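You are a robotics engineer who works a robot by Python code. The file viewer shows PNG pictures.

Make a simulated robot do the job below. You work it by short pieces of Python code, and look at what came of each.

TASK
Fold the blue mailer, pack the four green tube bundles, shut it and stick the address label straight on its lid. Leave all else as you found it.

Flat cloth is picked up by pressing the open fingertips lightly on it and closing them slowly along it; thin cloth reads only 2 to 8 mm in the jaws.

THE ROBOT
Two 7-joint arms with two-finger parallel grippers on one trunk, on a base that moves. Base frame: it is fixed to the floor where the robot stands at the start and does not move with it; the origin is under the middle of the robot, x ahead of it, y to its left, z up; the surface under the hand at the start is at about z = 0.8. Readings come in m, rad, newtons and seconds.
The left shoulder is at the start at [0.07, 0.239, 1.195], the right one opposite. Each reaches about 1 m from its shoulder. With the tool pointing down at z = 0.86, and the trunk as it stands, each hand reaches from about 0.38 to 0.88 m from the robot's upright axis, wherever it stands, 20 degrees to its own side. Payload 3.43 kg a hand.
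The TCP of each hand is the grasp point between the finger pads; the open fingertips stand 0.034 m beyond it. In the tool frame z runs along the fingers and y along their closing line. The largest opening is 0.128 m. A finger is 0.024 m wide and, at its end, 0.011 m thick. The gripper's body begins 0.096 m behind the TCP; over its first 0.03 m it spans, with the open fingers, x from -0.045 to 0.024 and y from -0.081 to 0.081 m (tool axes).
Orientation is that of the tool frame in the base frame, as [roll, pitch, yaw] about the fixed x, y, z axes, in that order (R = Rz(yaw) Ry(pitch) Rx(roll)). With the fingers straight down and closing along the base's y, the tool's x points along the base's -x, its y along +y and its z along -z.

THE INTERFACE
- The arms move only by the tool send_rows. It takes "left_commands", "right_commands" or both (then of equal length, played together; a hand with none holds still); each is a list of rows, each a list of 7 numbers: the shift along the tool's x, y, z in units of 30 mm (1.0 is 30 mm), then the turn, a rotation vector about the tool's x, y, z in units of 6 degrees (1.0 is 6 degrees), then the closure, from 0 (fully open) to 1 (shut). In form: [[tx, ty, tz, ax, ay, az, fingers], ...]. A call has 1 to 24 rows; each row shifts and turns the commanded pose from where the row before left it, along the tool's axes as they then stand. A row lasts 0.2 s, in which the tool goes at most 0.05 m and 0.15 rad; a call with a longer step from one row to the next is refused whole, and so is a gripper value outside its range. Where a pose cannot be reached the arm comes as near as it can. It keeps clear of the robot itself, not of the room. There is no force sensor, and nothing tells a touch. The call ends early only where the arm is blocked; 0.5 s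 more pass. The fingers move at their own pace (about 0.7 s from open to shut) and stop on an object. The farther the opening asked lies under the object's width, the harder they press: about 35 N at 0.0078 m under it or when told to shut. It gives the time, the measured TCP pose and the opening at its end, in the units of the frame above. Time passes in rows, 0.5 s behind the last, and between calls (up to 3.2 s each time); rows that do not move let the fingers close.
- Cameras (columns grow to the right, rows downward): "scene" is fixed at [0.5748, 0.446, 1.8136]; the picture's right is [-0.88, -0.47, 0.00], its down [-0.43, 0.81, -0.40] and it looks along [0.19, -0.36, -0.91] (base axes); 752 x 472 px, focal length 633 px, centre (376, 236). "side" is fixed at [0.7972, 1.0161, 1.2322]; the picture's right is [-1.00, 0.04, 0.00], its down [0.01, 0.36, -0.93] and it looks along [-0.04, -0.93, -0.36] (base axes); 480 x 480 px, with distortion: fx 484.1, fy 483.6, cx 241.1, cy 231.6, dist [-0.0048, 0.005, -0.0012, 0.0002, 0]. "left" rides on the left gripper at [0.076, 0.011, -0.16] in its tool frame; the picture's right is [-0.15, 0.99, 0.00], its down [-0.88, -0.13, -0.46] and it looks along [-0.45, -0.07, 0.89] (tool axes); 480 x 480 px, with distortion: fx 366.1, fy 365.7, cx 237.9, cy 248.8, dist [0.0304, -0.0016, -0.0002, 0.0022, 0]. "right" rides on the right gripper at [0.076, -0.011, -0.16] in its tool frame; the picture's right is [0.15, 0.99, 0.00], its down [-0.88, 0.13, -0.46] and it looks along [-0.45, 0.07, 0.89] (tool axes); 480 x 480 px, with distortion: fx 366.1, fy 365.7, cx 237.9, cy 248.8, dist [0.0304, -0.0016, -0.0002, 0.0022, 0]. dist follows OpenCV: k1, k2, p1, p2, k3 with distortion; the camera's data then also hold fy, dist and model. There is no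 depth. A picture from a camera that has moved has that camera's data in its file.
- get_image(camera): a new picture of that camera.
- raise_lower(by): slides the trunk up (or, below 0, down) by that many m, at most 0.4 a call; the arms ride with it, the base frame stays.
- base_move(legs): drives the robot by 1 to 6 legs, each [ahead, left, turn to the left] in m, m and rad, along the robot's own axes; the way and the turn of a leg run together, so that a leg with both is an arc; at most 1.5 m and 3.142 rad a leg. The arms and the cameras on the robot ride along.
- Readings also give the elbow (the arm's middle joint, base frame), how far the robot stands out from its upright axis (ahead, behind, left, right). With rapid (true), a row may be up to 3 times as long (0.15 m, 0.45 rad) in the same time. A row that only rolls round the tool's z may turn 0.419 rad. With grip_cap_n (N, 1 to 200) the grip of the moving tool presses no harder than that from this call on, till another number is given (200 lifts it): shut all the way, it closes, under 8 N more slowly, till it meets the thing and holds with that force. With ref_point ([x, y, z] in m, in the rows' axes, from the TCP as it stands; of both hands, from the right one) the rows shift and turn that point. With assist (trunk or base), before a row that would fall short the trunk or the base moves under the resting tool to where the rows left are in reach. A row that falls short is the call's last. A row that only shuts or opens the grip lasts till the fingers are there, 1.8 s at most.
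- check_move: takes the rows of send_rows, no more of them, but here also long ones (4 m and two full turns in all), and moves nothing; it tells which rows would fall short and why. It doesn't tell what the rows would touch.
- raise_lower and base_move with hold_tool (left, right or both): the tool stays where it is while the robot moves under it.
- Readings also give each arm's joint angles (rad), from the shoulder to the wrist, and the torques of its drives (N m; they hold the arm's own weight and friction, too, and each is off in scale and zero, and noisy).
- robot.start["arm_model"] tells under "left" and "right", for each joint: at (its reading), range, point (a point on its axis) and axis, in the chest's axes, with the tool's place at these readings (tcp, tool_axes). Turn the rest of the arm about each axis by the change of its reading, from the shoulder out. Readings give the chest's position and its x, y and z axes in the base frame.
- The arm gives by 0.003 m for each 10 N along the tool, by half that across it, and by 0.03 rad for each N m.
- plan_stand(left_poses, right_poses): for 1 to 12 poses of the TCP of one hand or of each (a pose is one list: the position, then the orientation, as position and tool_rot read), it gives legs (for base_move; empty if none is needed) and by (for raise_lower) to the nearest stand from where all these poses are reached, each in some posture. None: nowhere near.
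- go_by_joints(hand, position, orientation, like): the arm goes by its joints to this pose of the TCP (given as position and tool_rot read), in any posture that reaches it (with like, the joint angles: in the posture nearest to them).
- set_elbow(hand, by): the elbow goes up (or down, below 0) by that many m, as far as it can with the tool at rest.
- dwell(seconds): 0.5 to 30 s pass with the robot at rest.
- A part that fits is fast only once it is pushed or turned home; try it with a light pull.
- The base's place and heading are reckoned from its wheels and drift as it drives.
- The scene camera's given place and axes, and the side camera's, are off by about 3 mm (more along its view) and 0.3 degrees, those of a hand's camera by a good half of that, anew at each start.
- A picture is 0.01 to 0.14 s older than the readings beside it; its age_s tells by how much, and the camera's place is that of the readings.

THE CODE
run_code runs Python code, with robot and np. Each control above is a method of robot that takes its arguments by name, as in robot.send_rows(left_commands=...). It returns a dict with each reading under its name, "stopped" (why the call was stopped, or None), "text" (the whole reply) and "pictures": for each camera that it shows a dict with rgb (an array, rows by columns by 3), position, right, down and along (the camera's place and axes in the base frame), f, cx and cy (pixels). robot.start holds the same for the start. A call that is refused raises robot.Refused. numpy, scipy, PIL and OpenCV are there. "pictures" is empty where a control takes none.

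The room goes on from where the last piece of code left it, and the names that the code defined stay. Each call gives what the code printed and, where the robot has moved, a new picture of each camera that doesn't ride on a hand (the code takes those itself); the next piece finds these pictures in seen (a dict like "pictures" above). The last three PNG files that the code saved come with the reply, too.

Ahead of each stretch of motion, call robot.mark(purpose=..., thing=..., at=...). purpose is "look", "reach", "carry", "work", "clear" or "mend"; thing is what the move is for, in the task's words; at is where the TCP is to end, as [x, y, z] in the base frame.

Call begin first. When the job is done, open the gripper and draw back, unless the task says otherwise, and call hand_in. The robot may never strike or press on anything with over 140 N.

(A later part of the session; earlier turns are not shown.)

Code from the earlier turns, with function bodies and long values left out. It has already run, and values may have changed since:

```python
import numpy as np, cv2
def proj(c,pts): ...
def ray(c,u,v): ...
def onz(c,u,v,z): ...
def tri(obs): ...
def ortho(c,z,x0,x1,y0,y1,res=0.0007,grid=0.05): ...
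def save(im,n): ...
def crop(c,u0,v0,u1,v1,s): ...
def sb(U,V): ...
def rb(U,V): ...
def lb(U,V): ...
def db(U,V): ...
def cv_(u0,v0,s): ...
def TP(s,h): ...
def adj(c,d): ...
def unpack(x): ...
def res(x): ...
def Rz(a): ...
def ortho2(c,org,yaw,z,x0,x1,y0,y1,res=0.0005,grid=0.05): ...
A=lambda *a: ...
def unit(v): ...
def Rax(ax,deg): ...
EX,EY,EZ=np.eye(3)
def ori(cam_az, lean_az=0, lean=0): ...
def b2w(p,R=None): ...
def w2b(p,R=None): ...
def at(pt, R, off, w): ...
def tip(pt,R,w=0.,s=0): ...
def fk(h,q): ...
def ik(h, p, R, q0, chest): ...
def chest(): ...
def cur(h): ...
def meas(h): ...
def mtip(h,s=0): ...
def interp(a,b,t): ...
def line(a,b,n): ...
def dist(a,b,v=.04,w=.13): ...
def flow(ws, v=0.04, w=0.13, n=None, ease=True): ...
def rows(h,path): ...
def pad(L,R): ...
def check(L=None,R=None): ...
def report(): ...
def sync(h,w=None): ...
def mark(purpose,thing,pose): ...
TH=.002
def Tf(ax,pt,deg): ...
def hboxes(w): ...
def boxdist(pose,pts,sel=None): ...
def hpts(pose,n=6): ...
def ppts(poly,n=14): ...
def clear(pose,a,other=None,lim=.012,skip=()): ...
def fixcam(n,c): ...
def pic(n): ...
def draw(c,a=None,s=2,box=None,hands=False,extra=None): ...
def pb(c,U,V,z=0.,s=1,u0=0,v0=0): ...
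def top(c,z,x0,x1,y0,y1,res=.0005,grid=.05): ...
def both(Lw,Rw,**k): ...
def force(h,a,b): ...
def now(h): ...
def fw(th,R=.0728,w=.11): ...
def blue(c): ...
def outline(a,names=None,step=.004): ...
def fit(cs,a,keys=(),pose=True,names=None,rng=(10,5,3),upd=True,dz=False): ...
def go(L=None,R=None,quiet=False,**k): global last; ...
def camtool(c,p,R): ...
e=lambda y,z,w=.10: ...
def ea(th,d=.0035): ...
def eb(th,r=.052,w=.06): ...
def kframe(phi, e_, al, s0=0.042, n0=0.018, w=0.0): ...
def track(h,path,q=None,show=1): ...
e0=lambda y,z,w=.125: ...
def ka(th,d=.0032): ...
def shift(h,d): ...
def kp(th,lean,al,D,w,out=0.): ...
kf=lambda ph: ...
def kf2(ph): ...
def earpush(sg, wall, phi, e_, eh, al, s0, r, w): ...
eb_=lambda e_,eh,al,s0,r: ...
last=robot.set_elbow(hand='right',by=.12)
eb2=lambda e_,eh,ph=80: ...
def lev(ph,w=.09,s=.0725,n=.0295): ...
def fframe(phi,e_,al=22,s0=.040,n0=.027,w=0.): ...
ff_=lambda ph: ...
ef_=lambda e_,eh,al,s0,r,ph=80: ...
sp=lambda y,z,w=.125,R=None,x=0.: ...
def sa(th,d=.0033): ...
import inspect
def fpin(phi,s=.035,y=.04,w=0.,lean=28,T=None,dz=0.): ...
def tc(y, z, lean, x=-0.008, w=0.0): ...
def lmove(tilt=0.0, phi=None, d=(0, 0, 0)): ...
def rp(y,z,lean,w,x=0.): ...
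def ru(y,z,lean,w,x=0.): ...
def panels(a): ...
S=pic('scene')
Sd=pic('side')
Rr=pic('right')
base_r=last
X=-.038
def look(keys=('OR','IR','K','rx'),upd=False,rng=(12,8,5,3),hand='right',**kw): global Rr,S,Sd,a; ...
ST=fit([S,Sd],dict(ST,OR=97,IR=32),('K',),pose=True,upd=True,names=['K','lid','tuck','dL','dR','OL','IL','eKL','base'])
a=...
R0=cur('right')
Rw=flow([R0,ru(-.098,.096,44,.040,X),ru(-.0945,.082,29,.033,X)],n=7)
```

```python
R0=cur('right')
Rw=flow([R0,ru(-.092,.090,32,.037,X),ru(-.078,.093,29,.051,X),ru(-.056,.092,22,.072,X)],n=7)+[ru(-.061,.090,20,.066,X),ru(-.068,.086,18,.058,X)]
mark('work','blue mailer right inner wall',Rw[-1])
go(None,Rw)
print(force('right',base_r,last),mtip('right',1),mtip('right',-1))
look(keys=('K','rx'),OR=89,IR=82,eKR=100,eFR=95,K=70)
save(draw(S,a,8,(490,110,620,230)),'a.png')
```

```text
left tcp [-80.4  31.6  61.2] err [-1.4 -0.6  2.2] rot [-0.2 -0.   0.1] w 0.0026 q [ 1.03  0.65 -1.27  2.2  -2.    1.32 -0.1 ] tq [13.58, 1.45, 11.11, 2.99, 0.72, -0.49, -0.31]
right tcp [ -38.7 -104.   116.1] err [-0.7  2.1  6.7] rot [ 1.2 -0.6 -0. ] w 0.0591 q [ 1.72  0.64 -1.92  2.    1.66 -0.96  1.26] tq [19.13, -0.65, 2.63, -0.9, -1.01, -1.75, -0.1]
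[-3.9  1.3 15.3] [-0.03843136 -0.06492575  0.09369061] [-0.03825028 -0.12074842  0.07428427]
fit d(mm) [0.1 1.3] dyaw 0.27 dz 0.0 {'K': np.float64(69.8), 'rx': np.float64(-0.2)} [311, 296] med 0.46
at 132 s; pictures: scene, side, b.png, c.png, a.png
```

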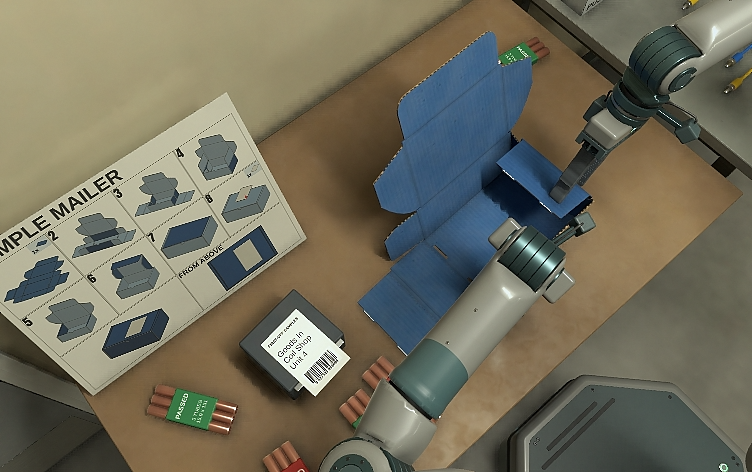

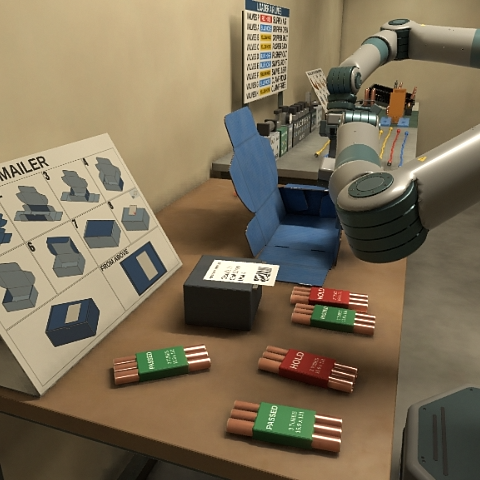

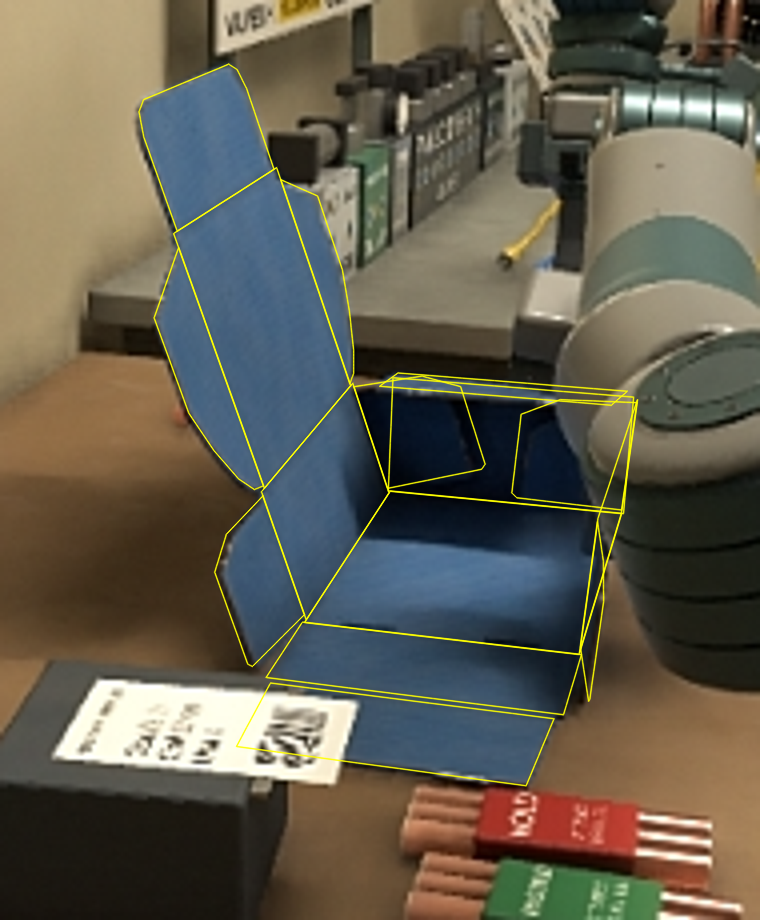

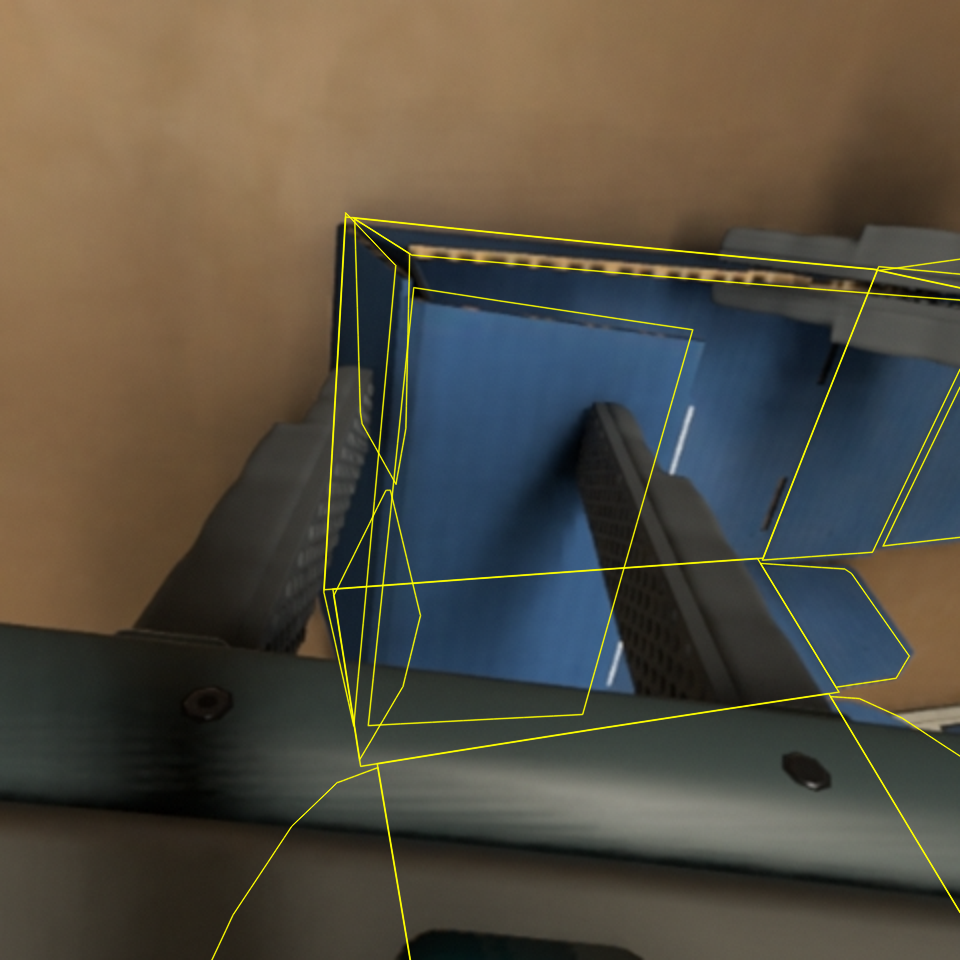

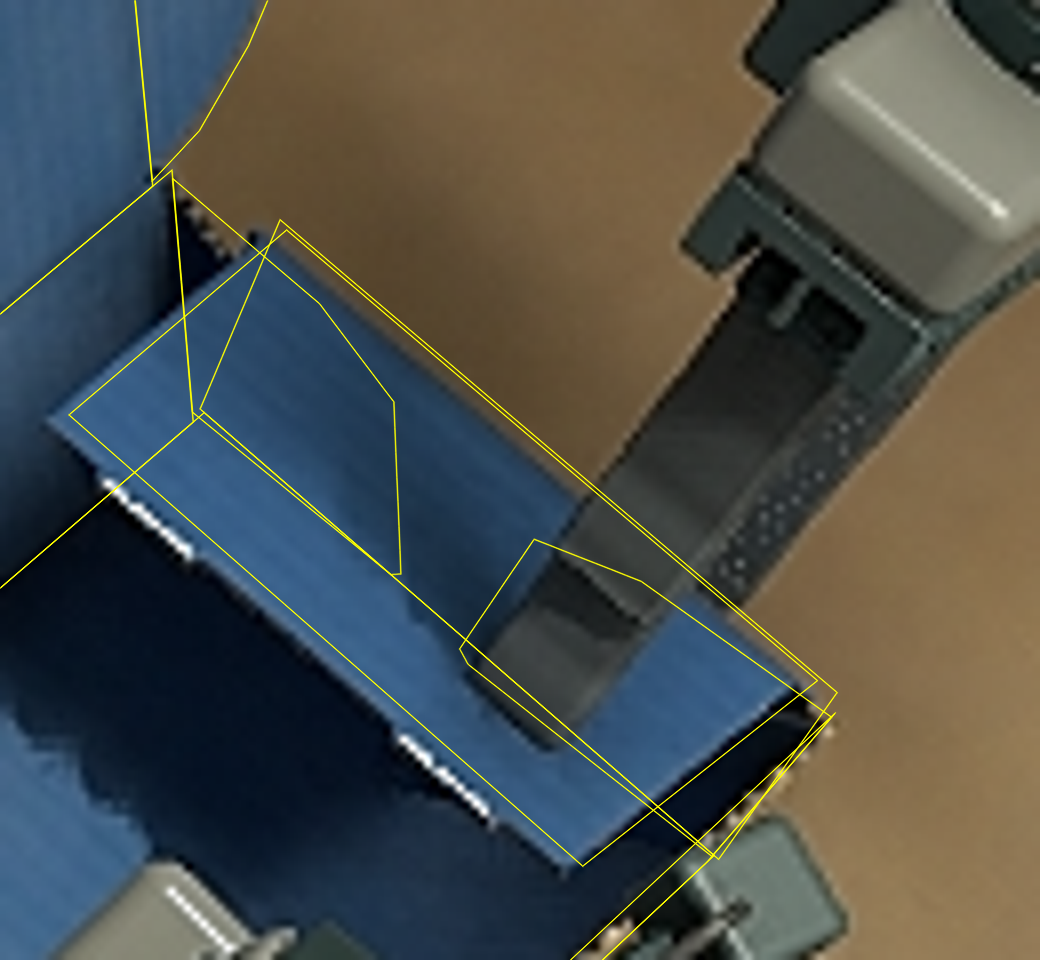

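```python
Lr=pic('left')
a.update(OR=92,IR=79,eFR=128,eKR=112)
def bright(im,g=.55): return (255*(im/255.)**g).astype(np.uint8)
save(bright(draw(Lr,a,4,(0,0,260,160))),'a.png')
save(bright(draw(Sd,a,10,(265,170,355,230))),'b.png')
save(bright(crop(Sd,265,170,355,230,10)),'c.png')
```

```text
at 134 s; pictures: a.png, b.png, c.png
```

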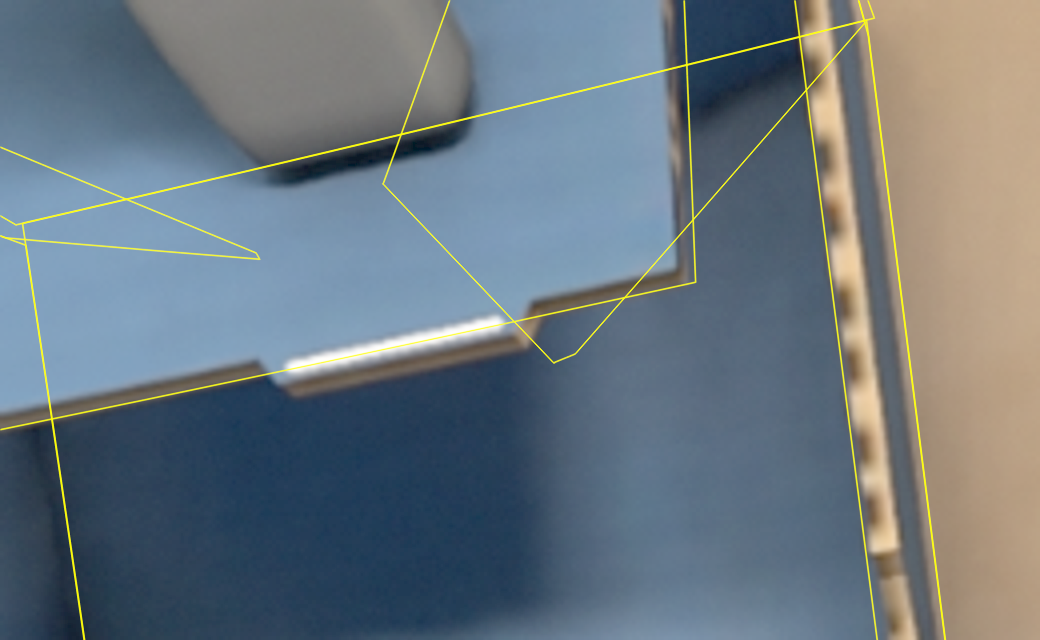

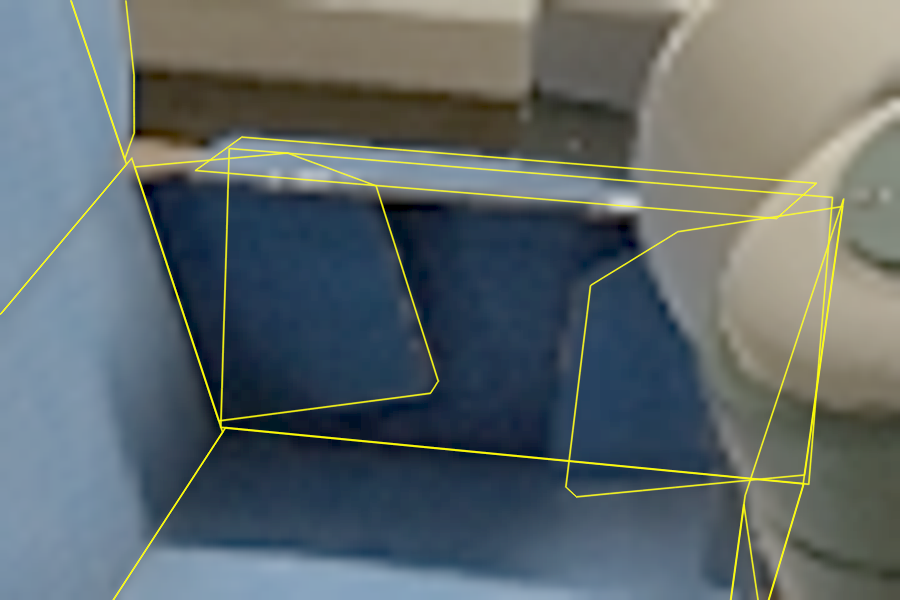

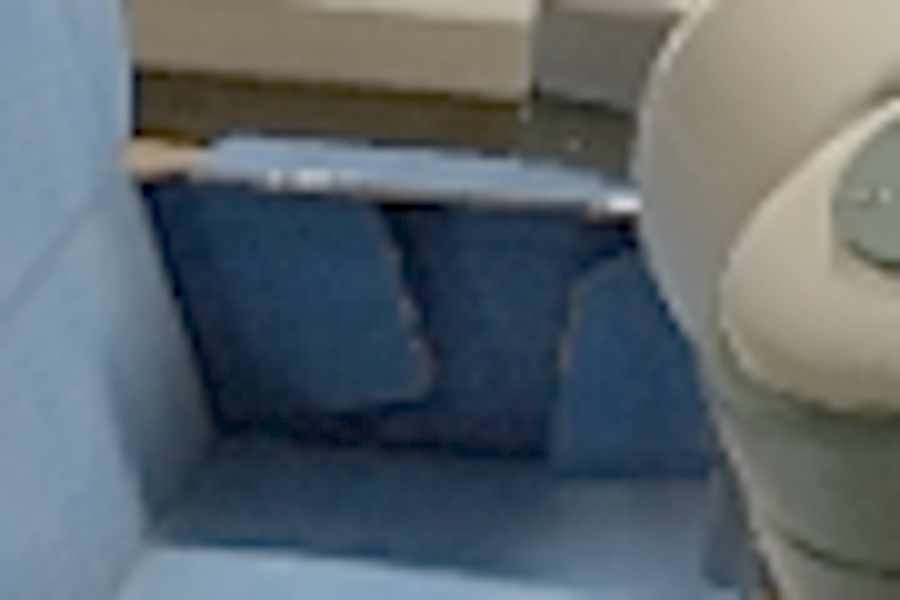

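```python
R0=cur('right')
Rw=flow([R0,ru(-.074,.082,14,.055,X),ru(-.077,.070,8,.051,X)],n=6)
mark('work','blue mailer right inner wall',Rw[-1])
go(None,Rw)
print(force('right',base_r,last),mtip('right',1),mtip('right',-1))
look(keys=('K','rx'),OR=88,IR=100,eKR=100,eFR=95,K=76)
save(draw(S,a,8,(490,110,620,230)),'a.png');save(bright(draw(Sd,a,10,(265,170,355,230))),'b.png')
```

```text
left tcp [-81.   29.8  61.4] err [-1.9 -2.4  2.4] rot [-0.3 -0.3  0.1] w 0.0026 q [ 1.03  0.65 -1.27  2.2  -2.01  1.31 -0.1 ] tq [14.29, 2.29, 10.39, 3.55, 1.08, 0.37, 0.0]
right tcp [ -37.6 -102.1  116.1] err [ 0.4  4.9 16. ] rot [ 3.  -0.5  0.2] w 0.054 q [ 1.76  0.55 -1.95  1.98  1.65 -1.06  1.33] tq [11.88, 2.25, -7.15, -2.97, -2.18, -4.91, -0.13]
[-6.5 12.4 32.2] [-0.03743849 -0.06914224  0.08786444] [-0.03717495 -0.12215357  0.07758195]
fit d(mm) [0.3 0.1] dyaw 0.33 dz -0.0 {'K': np.float64(70.8), 'rx': np.float64(-0.0)} [306, 332] med 0.51
at 135 s; pictures: scene, side, c.png, a.png, b.png
```

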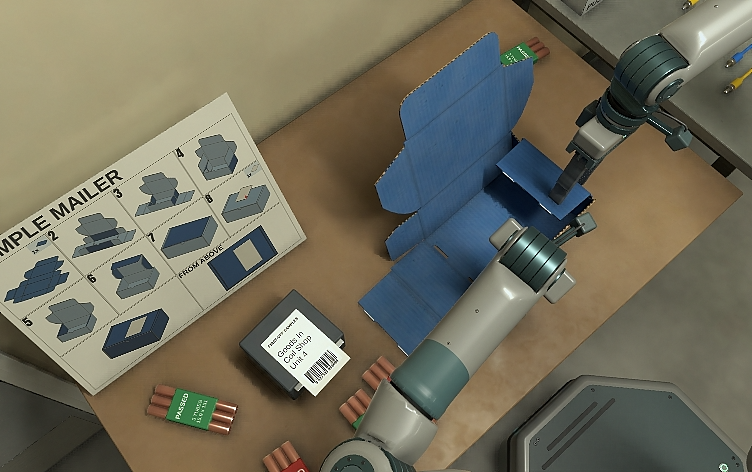

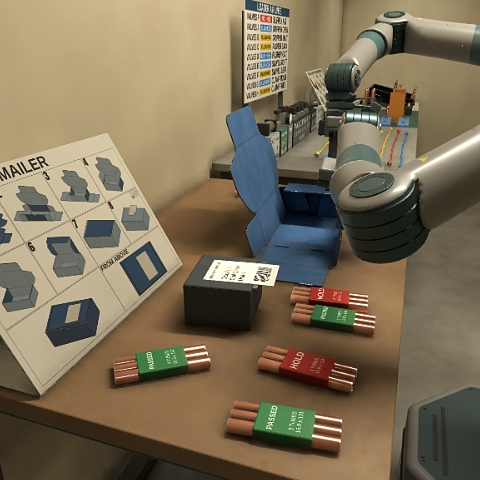

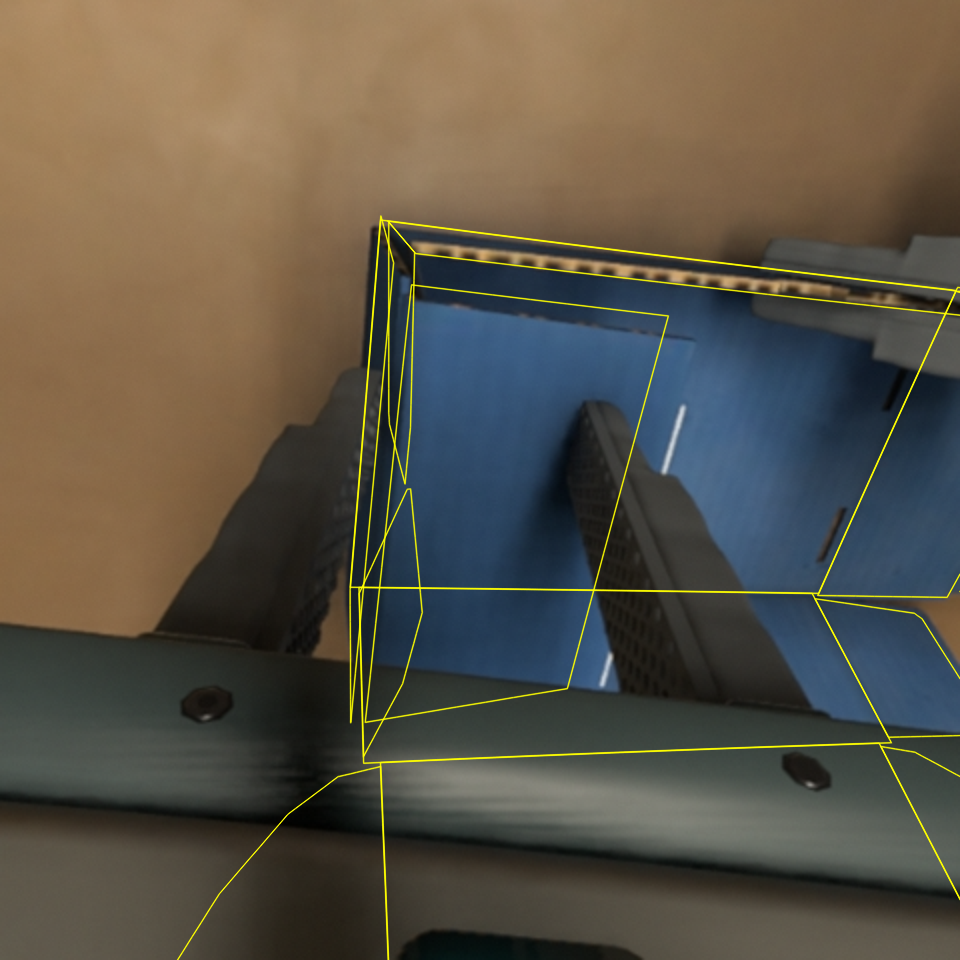

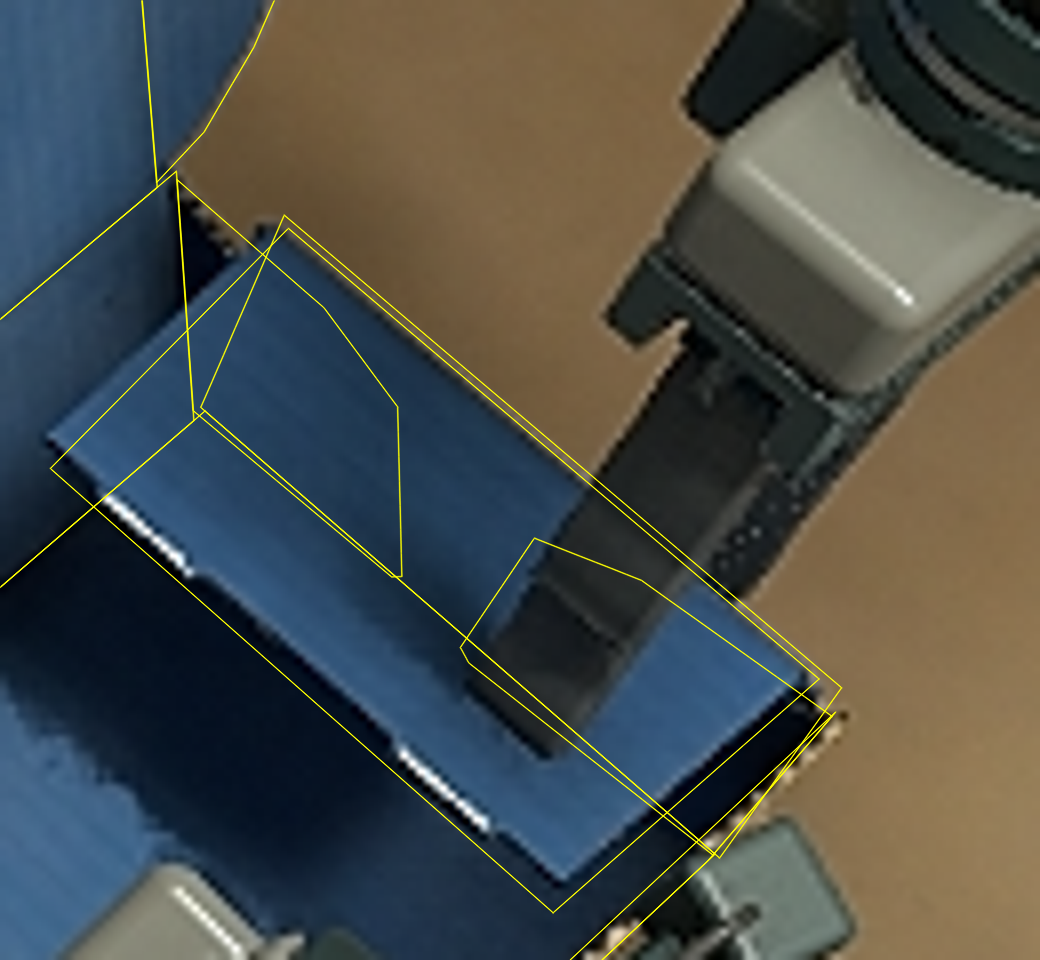

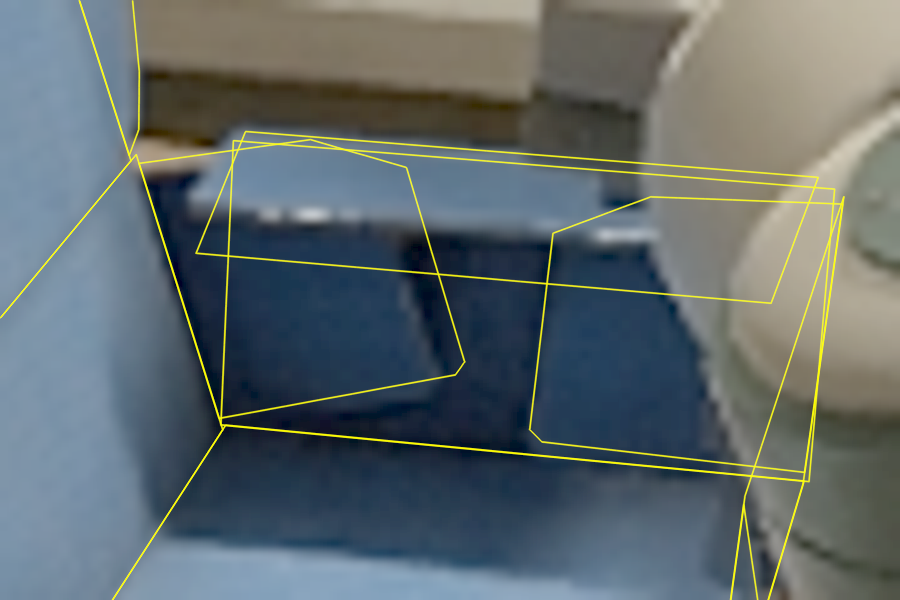

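```python
ST=fit([S,Sd],dict(ST,OR=90,IR=86,K=70.8,eKR=117,eFR=90),('K','F'),pose=True,upd=True,rng=(5,3))
def kpin(phi,s=.042,y=.092,w=0.,lean=55,back=0.,n=0.):
    Kw=Tf(-EY,(.0767,0),phi);l=np.radians(lean)
    z=A(-np.cos(l),-np.sin(l),0);x=A(np.cos(l),-np.sin(l),0);M=Kw[:3,:3]@np.stack([x,np.cross(z,x),z],1)
    return tip((Kw@A(.0767+s,y,TH/2+n,1))[:3]-M[:,2]*back,M,w)
L0=cur('left');print(L0[1].round(2));print(kpin(70)[1].round(2))
La=(L0[0],L0[1],.022)
Lb=(L0[0]-L0[1][:,2]*.058+A(0,0,.004),L0[1],.03)
Pre=kpin(70,w=.05,back=.125,n=-.005)
Lm_=tip([0.,.17,.115],interp(Lb,Pre,.55)[1],.04)
Lw=[La]+flow([La,Lb,Lm_,(Pre[0]+A(-.03,.006,0),Pre[1],.05),Pre],v=.04)
Lw2=flow([Pre,kpin(70,w=.046,back=.06,n=-.005),kpin(70,w=.04,n=-.003)],v=.035)
for p in Lw+Lw2:
    h=hpts(p);print((p[0]*1000).round(),clear(p,ST,cur('right'),lim=.01),'maxX',h[h[:,1]>.25][:,0].max().round(3) if (h[:,1]>.25).any() else None)
check(Lw+Lw2+[kpin(90)]);track('left',Lw[::2]+Lw2+[kpin(90)])
# instruction board corners
S=pic('scene');print([pb(S,u,v).round(3) for u,v in((306,241),(97,393))])
```

```text
fit d(mm) [ 0.1 -0.5] dyaw 0.35 dz 0.0 {'K': np.float64(70.7), 'F': np.float64(89.5)} [315, 336] med 0.42
[[-0.05 -0.99  0.09]
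 [-0.9   0.   -0.44]
 [ 0.43 -0.1  -0.9 ]]
[[ 0.2  -0.88 -0.2 ]
 [-0.82  0.   -0.82]
 [ 0.54  0.32 -0.54]]
[-79.  33.  59.] {'F': ('fin-', np.float64(7.4)), 'hand': ('cam', 42), 'zmin': np.float64(21.1)} maxX None
[-83.  41.  85.] {'F': ('tip-', np.float64(7.6)), 'hand': ('cam', 60), 'zmin': np.float64(47.5)} maxX None
[-84.  59. 115.] {'hand': ('cam', 93), 'zmin': np.float64(77.1)} maxX None
[-76.  87. 126.] {'hand': ('tip-', 125), 'zmin': np.float64(89.8)} maxX -0.03
[-55. 124. 135.] {'hand': ('tip-', 161), 'zmin': np.float64(98.9)} maxX 0.004
[-27. 161. 140.] {'hand': ('tip+', 191), 'zmin': np.float64(102.9)} maxX 0.059
[  2. 189. 142.] {'hand': ('tip+', 214), 'zmin': np.float64(103.5)} maxX 0.096
[ 34. 209. 137.] {'hand': ('tip+', 232), 'zmin': np.float64(96.7)} maxX 0.141
[ 71. 224. 127.] {'hand': ('tip+', 249), 'zmin': np.float64(85.5)} maxX 0.195
[109. 227. 124.] {'hand': ('tip+', 257), 'zmin': np.float64(81.6)} maxX 0.243
[127. 222. 124.] {'hand': ('tip+', 257), 'zmin': np.float64(81.6)} maxX 0.261
[124. 207. 114.] {'hand': ('tip+', 247), 'zmin': np.float64(71.7)} maxX 0.257
[117. 182.  98.] {'hand': ('tip+', 231), 'zmin': np.float64(55.4)} maxX 0.251
[111. 156.  81.] {'hand': ('tip+', 214), 'zmin': np.float64(39.4)} maxX 0.245
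[104. 131.  65.] {'dL': ('body', np.float64(5.6)), 'hand': ('tip+', 190), 'zmin': np.float64(23.6)} maxX 0.238
[101. 120.  58.] {'dL': ('body', np.float64(-4.0)), 'hand': ('tip+', 179), 'zmin': np.float64(16.6)} maxX 0.234
every row is in reach
0 [ 1.03  0.65 -1.27  2.17 -1.99  1.31 -0.13] 0.0 elbow [-0.16  0.46  0.22]
1 [ 1.11  0.72 -1.21  2.25 -1.86  1.36 -0.11] 0.0 elbow [-0.16  0.49  0.25]
2 [ 1.08  0.87 -1.1   2.11 -1.58  1.3  -0.37] 0.0 elbow [-0.2   0.54  0.27]
3 [ 1.06  0.92 -1.01  1.82 -1.33  1.37 -0.66] 0.0 elbow [-0.22  0.55  0.27]
4 [ 1.07  0.8  -0.97  1.38 -1.18  1.53 -0.9 ] 0.0 elbow [-0.19  0.52  0.26]
5 [ 1.15  0.66 -0.99  1.04 -1.17  1.64 -1.03] 0.0 elbow [-0.14  0.47  0.26]
6 [ 1.13  0.65 -0.99  1.07 -1.17  1.61 -1.02] 0.0 elbow [-0.15  0.46  0.26]
7 [ 1.1   0.63 -1.    1.11 -1.19  1.56 -0.99] 0.0 elbow [-0.15  0.46  0.25]
8 [ 1.07  0.61 -1.01  1.15 -1.21  1.51 -0.96] 0.0 elbow [-0.15  0.45  0.23]
9 [ 1.05  0.58 -1.02  1.18 -1.23  1.46 -0.94] 0.0 elbow [-0.15  0.44  0.22]
10 [ 1.04  0.57 -1.03  1.19 -1.24  1.44 -0.93] 0.0 elbow [-0.15  0.43  0.22]
11 [ 0.93  0.72 -0.99  1.57 -1.43  1.17 -0.92] 0.0 elbow [-0.19  0.49  0.2 ]
[array([0.216, 0.27 , 0.   ]), array([0.24 , 0.681, 0.   ])]
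at 135 s; pictures: scene, side
```

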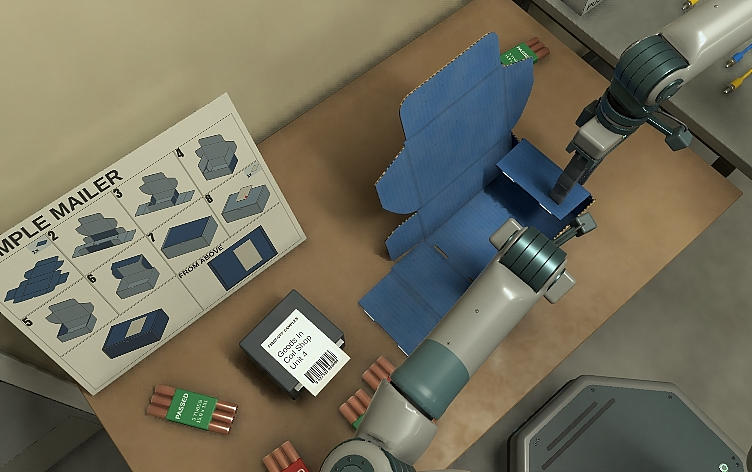

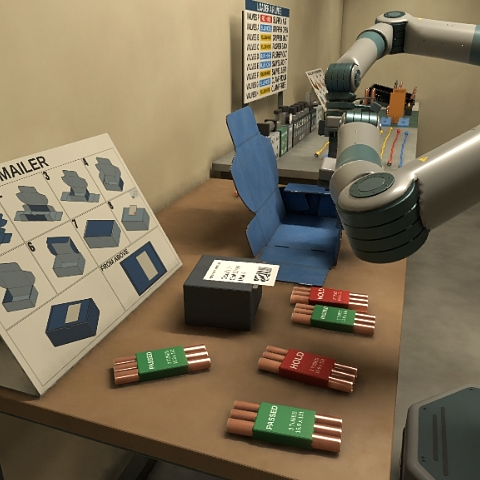

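```python
def kpin(phi,s=.042,y=.097,w=0.,lean=58,back=0.,n=0.):
    Kw=Tf(-EY,(.0767,0),phi);l=np.radians(lean)
    z=A(-np.cos(l),-np.sin(l),0);x=A(np.sin(l),-np.cos(l),0);M=Kw[:3,:3]@np.stack([x,np.cross(z,x),z],1)
    return tip((Kw@A(.0767+s,y,TH/2+n,1))[:3]-M[:,2]*back,M,w)
Sd=pic('side')
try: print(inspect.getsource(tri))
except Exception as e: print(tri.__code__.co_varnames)
def ray(c,u,v):
    p=onz(c,u,v,0.5);return c['position'],unit(p-c['position']) if (p-c['position'])@c['along']>0 else -unit(p-c['position'])
def tri2(c1,uv1,c2,uv2):
    (p,d),(q,e)=ray(c1,*uv1),ray(c2,*uv2);t=np.linalg.lstsq(np.stack([d,-e],1),q-p,rcond=None)[0];return (p+d*t[0]+q+e*t[1])/2,np.linalg.norm(p+d*t[0]-q-e*t[1])
Tb,er=tri2(S,(227,93),Sd,(105,133));print(w2b(Tb),er)
b1=onz(S,306,241,.8);b2=onz(S,97,393,.8)
BOARD=np.array([b1,Tb,Tb+b2-b1,b2])
def obst(pose):
    o={}
    o['board']=round(boxdist(pose,ppts(np.array([w2b(x) for x in BOARD]),20)).min()*1000)
    D=np.array([w2b(onz(S,u,v,.873)) for u,v in((240,345),(294,290),(352,361),(313,396))])
    o['disp']=round(boxdist(pose,ppts(D)).min()*1000);return o
Pre=kpin(70,w=.05,back=.118,n=-.005)
Lm_=tip([0.,.165,.112],interp(Lb,Pre,.55)[1],.04)
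Lw=[La]+flow([La,Lb,Lm_,(Pre[0]+A(-.03,.004,0),Pre[1],.05),Pre],v=.04)
Lw2=flow([Pre,kpin(70,w=.046,back=.06,n=-.005),kpin(70,w=.04,n=-.003)],v=.035)
for p in Lw+Lw2+[kpin(90)]:
    print((p[0]*1000).round(),clear(p,ST,cur('right'),lim=.01),obst(p))
check(Lw+Lw2+[kpin(90)]);track('left',Lw[::2]+Lw2+[kpin(90)])
```

```text
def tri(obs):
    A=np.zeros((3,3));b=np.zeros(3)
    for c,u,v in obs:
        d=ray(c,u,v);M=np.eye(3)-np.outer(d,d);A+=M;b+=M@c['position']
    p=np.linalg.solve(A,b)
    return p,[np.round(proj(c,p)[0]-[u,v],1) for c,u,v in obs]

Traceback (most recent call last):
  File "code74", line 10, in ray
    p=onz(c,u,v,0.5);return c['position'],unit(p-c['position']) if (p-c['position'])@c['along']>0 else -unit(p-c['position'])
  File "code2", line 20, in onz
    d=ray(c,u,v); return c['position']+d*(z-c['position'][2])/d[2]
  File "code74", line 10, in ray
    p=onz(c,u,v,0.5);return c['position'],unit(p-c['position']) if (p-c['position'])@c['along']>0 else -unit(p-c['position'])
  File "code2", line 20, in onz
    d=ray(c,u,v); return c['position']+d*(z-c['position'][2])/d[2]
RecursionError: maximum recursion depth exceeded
at 135 s; pictures: none, as the robot has not moved
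```

```python
import linecache
src=''.join(linecache.getlines('code2'))
exec(src[src.index('def ray'):src.index('def onz')])
Tb,er=tri([(S,227,93),(Sd,105,133)]);print(w2b(Tb),er)
b1=onz(S,306,241,.8);b2=onz(S,97,393,.8)
BOARD=np.array([b1,Tb,Tb+b2-b1,b2]);DISP=np.array([onz(S,u,v,.873) for u,v in((240,345),(294,290),(352,361),(313,396))])
def obst(pose):
    return {k:round(boxdist(pose,ppts(np.array([w2b(x) for x in P]),20)).min()*1000) for k,P in(('board',BOARD),('disp',DISP))}
Pre=kpin(70,w=.05,back=.118,n=-.005)
Lm_=tip([0.,.165,.112],interp(Lb,Pre,.55)[1],.04)
Lw=[La]+flow([La,Lb,Lm_,(Pre[0]+A(-.03,.004,0),Pre[1],.05),Pre],v=.04)
Lw2=flow([Pre,kpin(70,w=.046,back=.06,n=-.005),kpin(70,w=.04,n=-.003)],v=.035)
for p in Lw+Lw2+[kpin(90)]:
    print((p[0]*1000).round(),clear(p,ST,cur('right'),lim=.01),obst(p))
check(Lw+Lw2+[kpin(90)]);track('left',Lw[::2]+Lw2+[kpin(90)])
```

```text
[0.36969507 0.25862311 0.26080287] [array([-1.4, -0.9]), array([1.1, 0.5])]
[-79.  33.  59.] {'F': ('fin-', np.float64(7.4)), 'hand': ('cam', 42), 'zmin': np.float64(21.1)} {'board': 300, 'disp': 243}
[-83.  41.  86.] {'F': ('tip-', np.float64(7.6)), 'hand': ('cam', 60), 'zmin': np.float64(47.6)} {'board': 311, 'disp': 251}
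[-84.  59. 115.] {'hand': ('cam', 92), 'zmin': np.float64(76.8)} {'board': 317, 'disp': 249}
[-76.  86. 124.] {'hand': ('tip-', 123), 'zmin': np.float64(87.7)} {'board': 294, 'disp': 218}
[-55. 123. 131.] {'hand': ('tip-', 158), 'zmin': np.float64(95.5)} {'board': 262, 'disp': 180}
[-27. 159. 135.] {'hand': ('tip+', 189), 'zmin': np.float64(98.7)} {'board': 227, 'disp': 143}
[  2. 187. 136.] {'hand': ('tip+', 210), 'zmin': np.float64(99.4)} {'board': 197, 'disp': 113}
[ 32. 209. 130.] {'hand': ('tip+', 229), 'zmin': np.float64(92.0)} {'board': 160, 'disp': 80}
[ 68. 226. 118.] {'hand': ('tip+', 248), 'zmin': np.float64(79.5)} {'board': 116, 'disp': 48}
[106. 229. 114.] {'hand': ('tip+', 257), 'zmin': np.float64(75.6)} {'board': 78, 'disp': 46}
[123. 226. 114.] {'hand': ('tip+', 259), 'zmin': np.float64(75.6)} {'board': 63, 'disp': 52}
[120. 211. 106.] {'hand': ('tip+', 248), 'zmin': np.float64(67.1)} {'board': 60, 'disp': 52}
[115. 186.  91.] {'hand': ('tip+', 233), 'zmin': np.float64(52.9)} {'board': 56, 'disp': 52}
[109. 162.  77.] {'hand': ('tip+', 216), 'zmin': np.float64(39.0)} {'board': 53, 'disp': 47}
[103. 137.  63.] {'hand': ('tip+', 193), 'zmin': np.float64(25.4)} {'board': 54, 'disp': 47}
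[100. 126.  56.] {'hand': ('tip+', 183), 'zmin': np.float64(19.3)} {'board': 55, 'disp': 47}
[ 77. 126.  61.] {'K': ('tip-', np.float64(0.7)), 'eKL': ('tip-', np.float64(2.6)), 'hand': ('tip+', 182), 'zmin': np.float64(32.8)} {'board': 94, 'disp': 60}
every row is in reach
0 [ 1.03  0.65 -1.27  2.17 -1.99  1.31 -0.13] 0.0 elbow [-0.16  0.46  0.22]
1 [ 1.11  0.72 -1.21  2.25 -1.87  1.36 -0.11] 0.0 elbow [-0.16  0.49  0.25]
2 [ 1.04  0.89 -1.08  2.11 -1.57  1.24 -0.39] 0.0 elbow [-0.21  0.55  0.26]
3 [ 0.97  0.94 -0.96  1.81 -1.27  1.28 -0.73] 0.0 elbow [-0.24  0.56  0.26]
4 [ 0.94  0.83 -0.88  1.37 -1.06  1.44 -0.99] 0.0 elbow [-0.21  0.53  0.23]
5 [ 1.03  0.69 -0.89  1.03 -1.03  1.56 -1.11] 0.0 elbow [-0.17  0.48  0.23]
6 [ 1.01  0.68 -0.89  1.06 -1.04  1.53 -1.1 ] 0.0 elbow [-0.17  0.48  0.23]
7 [ 0.99  0.66 -0.9   1.1  -1.06  1.48 -1.08] 0.0 elbow [-0.17  0.47  0.21]
8 [ 0.96  0.64 -0.91  1.14 -1.07  1.43 -1.06] 0.0 elbow [-0.17  0.46  0.2 ]
9 [ 0.94  0.61 -0.92  1.17 -1.09  1.38 -1.04] 0.0 elbow [-0.17  0.45  0.19]
10 [ 0.93  0.6  -0.93  1.18 -1.1   1.36 -1.03] 0.0 elbow [-0.17  0.45  0.19]
11 [ 0.81  0.72 -0.87  1.5  -1.24  1.12 -1.15] 0.0 elbow [-0.22  0.49  0.18]
at 135 s; pictures: scene, side
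```

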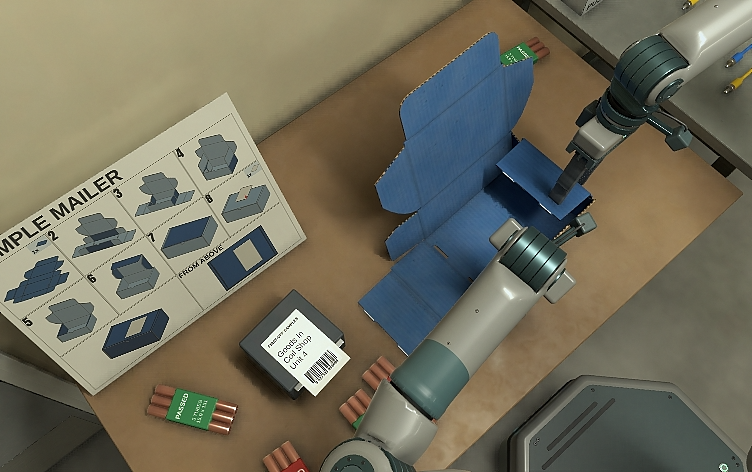

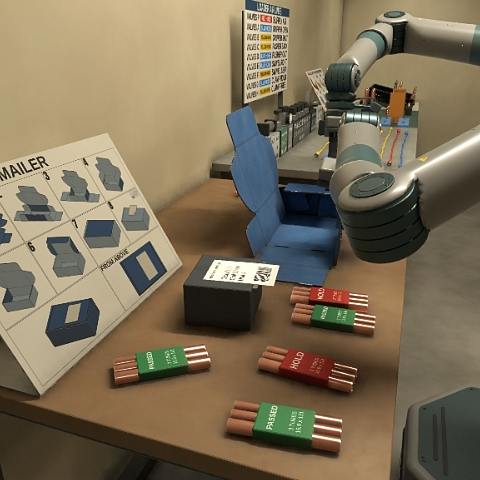

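```python
R0=cur('right');Rw=line(R0,ru(-.072,.0825,11,.054,X),3)
mark('reach','blue mailer back wall',Lw2[-1])
go([L0]*2+Lw,Rw)
print(force('right',base_r,last),mtip('right',1),mtip('right',-1))
look(keys=('K','F','rx'),OR=90,IR=82,eKR=115,eFR=90,K=70,F=80)
save(draw(S,a,3,(340,20,740,400)),'a.png');save(bright(draw(Sd,a,10,(265,170,365,230))),'b.png');save(draw(pic('left'),a,2),'d.png')
```

```text
left tcp [122.8 224.7 117. ] err [-0.5 -1.2  2.6] rot [-0.2 -0.3 -0.2] w 0.0498 q [ 1.04  0.72 -0.94  1.09 -0.99  1.52 -1.1 ] tq [19.21, 3.67, 11.54, 4.03, 1.53, 0.05, 0.04]
right tcp [ -37.6 -103.6  115.6] err [0.4 1.4 4.9] rot [ 0.5 -0.5 -0.1] w 0.0542 q [ 1.76  0.56 -1.95  1.99  1.65 -1.05  1.32] tq [21.47, -1.52, 4.35, -1.3, -0.83, -1.09, 0.01]
[-4.2  1.5 10. ] [-0.03727634 -0.0702015   0.08771566] [-0.0373296  -0.12330393  0.07686354]
fit d(mm) [ 3.2 -3.2] dyaw 0.45 dz 0.0 {'K': np.float64(72.6), 'F': np.float64(85.5), 'rx': np.float64(-0.0)} [445, 163] med 0.39
at 139 s; pictures: scene, side, a.png, b.png, d.png
```

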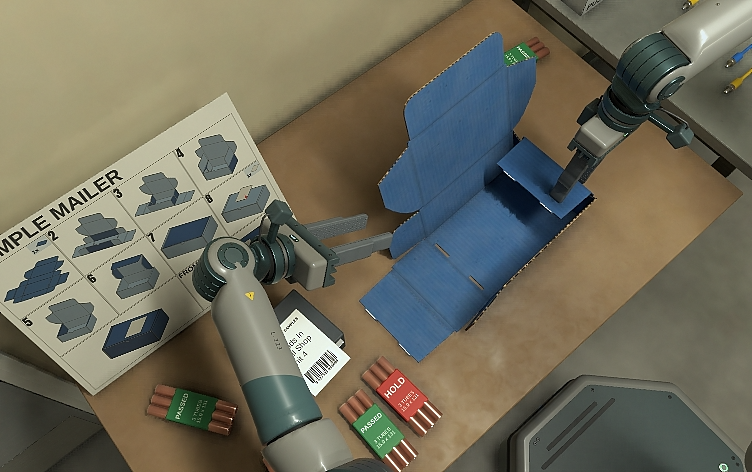

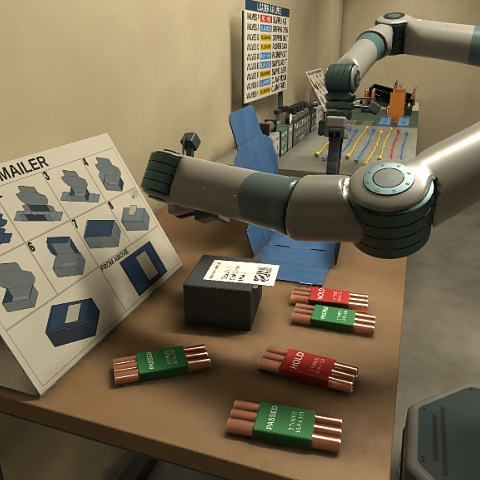

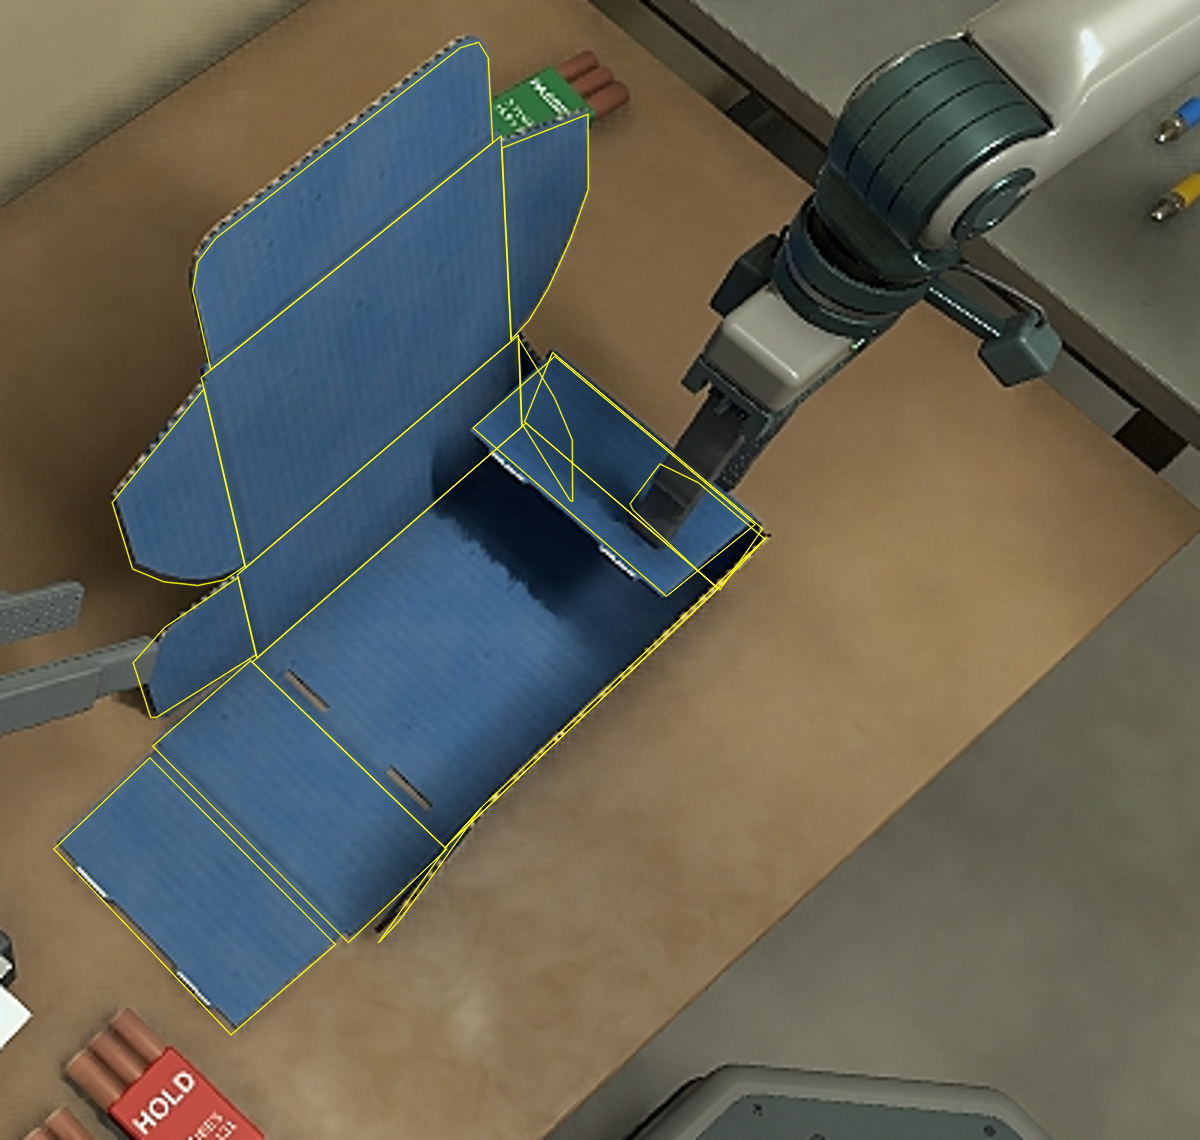

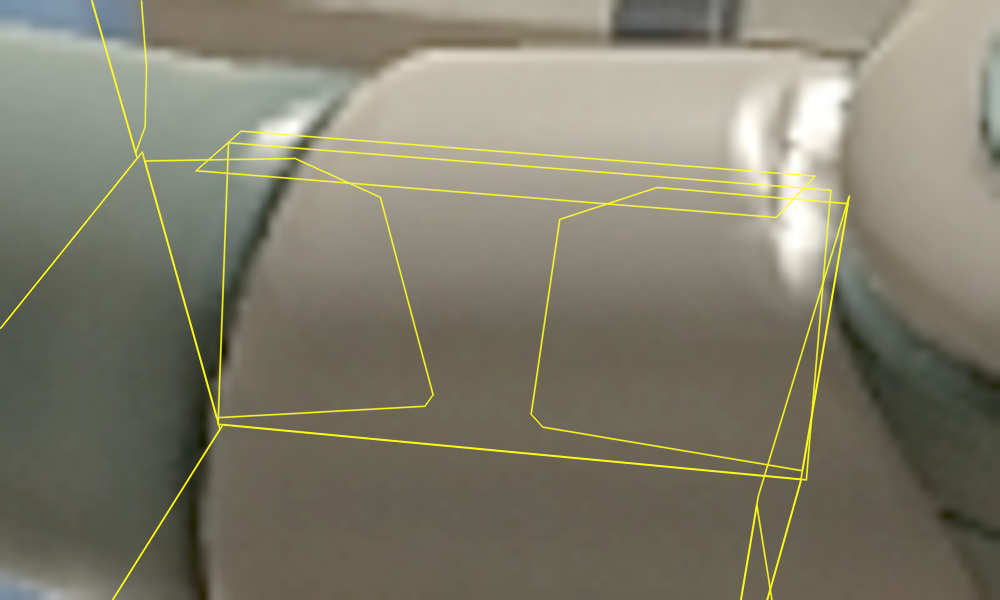

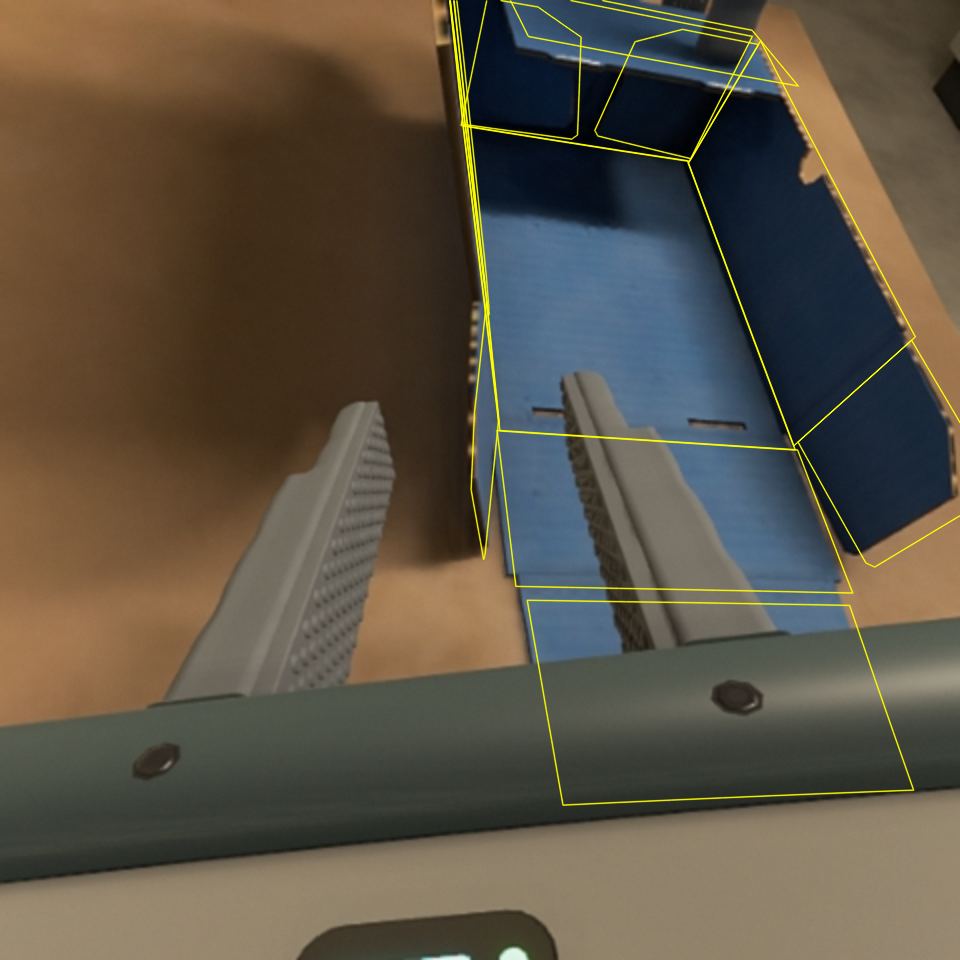

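```python
ST=fit([S],dict(a,IR=86),('K','F'),pose=True,upd=True,rng=(5,3))
K0=ST['K'];L0=cur('left')
Lw=flow([L0,kpin(K0,w=.044,back=.06,n=-.004),kpin(K0,w=.032,n=-.002)],v=.035)+[kpin(K0,w=0.)]
Lw+=[kpin(p) for p in (K0+2,77,82,86.5,89,89.5)]
mark('work','blue mailer back wall',Lw[-1])
go(Lw,None)
print(force('right',base_r,last),mtip('right',1),mtip('right',-1))
look(keys=('K','F','rx'),OR=90,IR=88,eKR=90,eFR=90,K=88,F=85,eKL=0)
save(draw(S,a,3,(340,20,740,400)),'a.png');save(bright(draw(pic('left'),a,2)),'d.png')
```

```text
fit d(mm) [ 3.4 -3.3] dyaw 0.43 dz 0.0 {'K': np.float64(72.7), 'F': np.float64(85.1)} [441] med 0.33
left tcp [ 77.5 123.9  68. ] err [ 0.2 -1.9  7. ] rot [-0.4  0.1 -0.1] w 0.0025 q [ 0.86  0.75 -0.95  1.52 -1.19  1.06 -1.14] tq [12.21, 3.89, 7.39, 3.46, -0.22, 0.33, -0.19]
right tcp [ -43.1 -105.1  111.9] err [-0.9 -3.8  1.2] rot [-0.6 -0.4 -0.3] w 0.0542 q [ 1.75  0.56 -1.96  1.99  1.64 -1.06  1.33] tq [25.07, -3.19, 8.87, 0.49, -0.33, 1.28, -0.02]
[-3.6 -5.6  2.1] [-0.04252092 -0.07233328  0.08335391] [-0.04310189 -0.12563897  0.07356583]
fit d(mm) [-3.6 -4.5] dyaw -1.09 dz 0.0 {'K': np.float64(89.0), 'F': np.float64(85.4), 'rx': np.float64(0.3)} [405, 188] med 0.38
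at 142 s; pictures: scene, side, c.png, a.png, d.png
```

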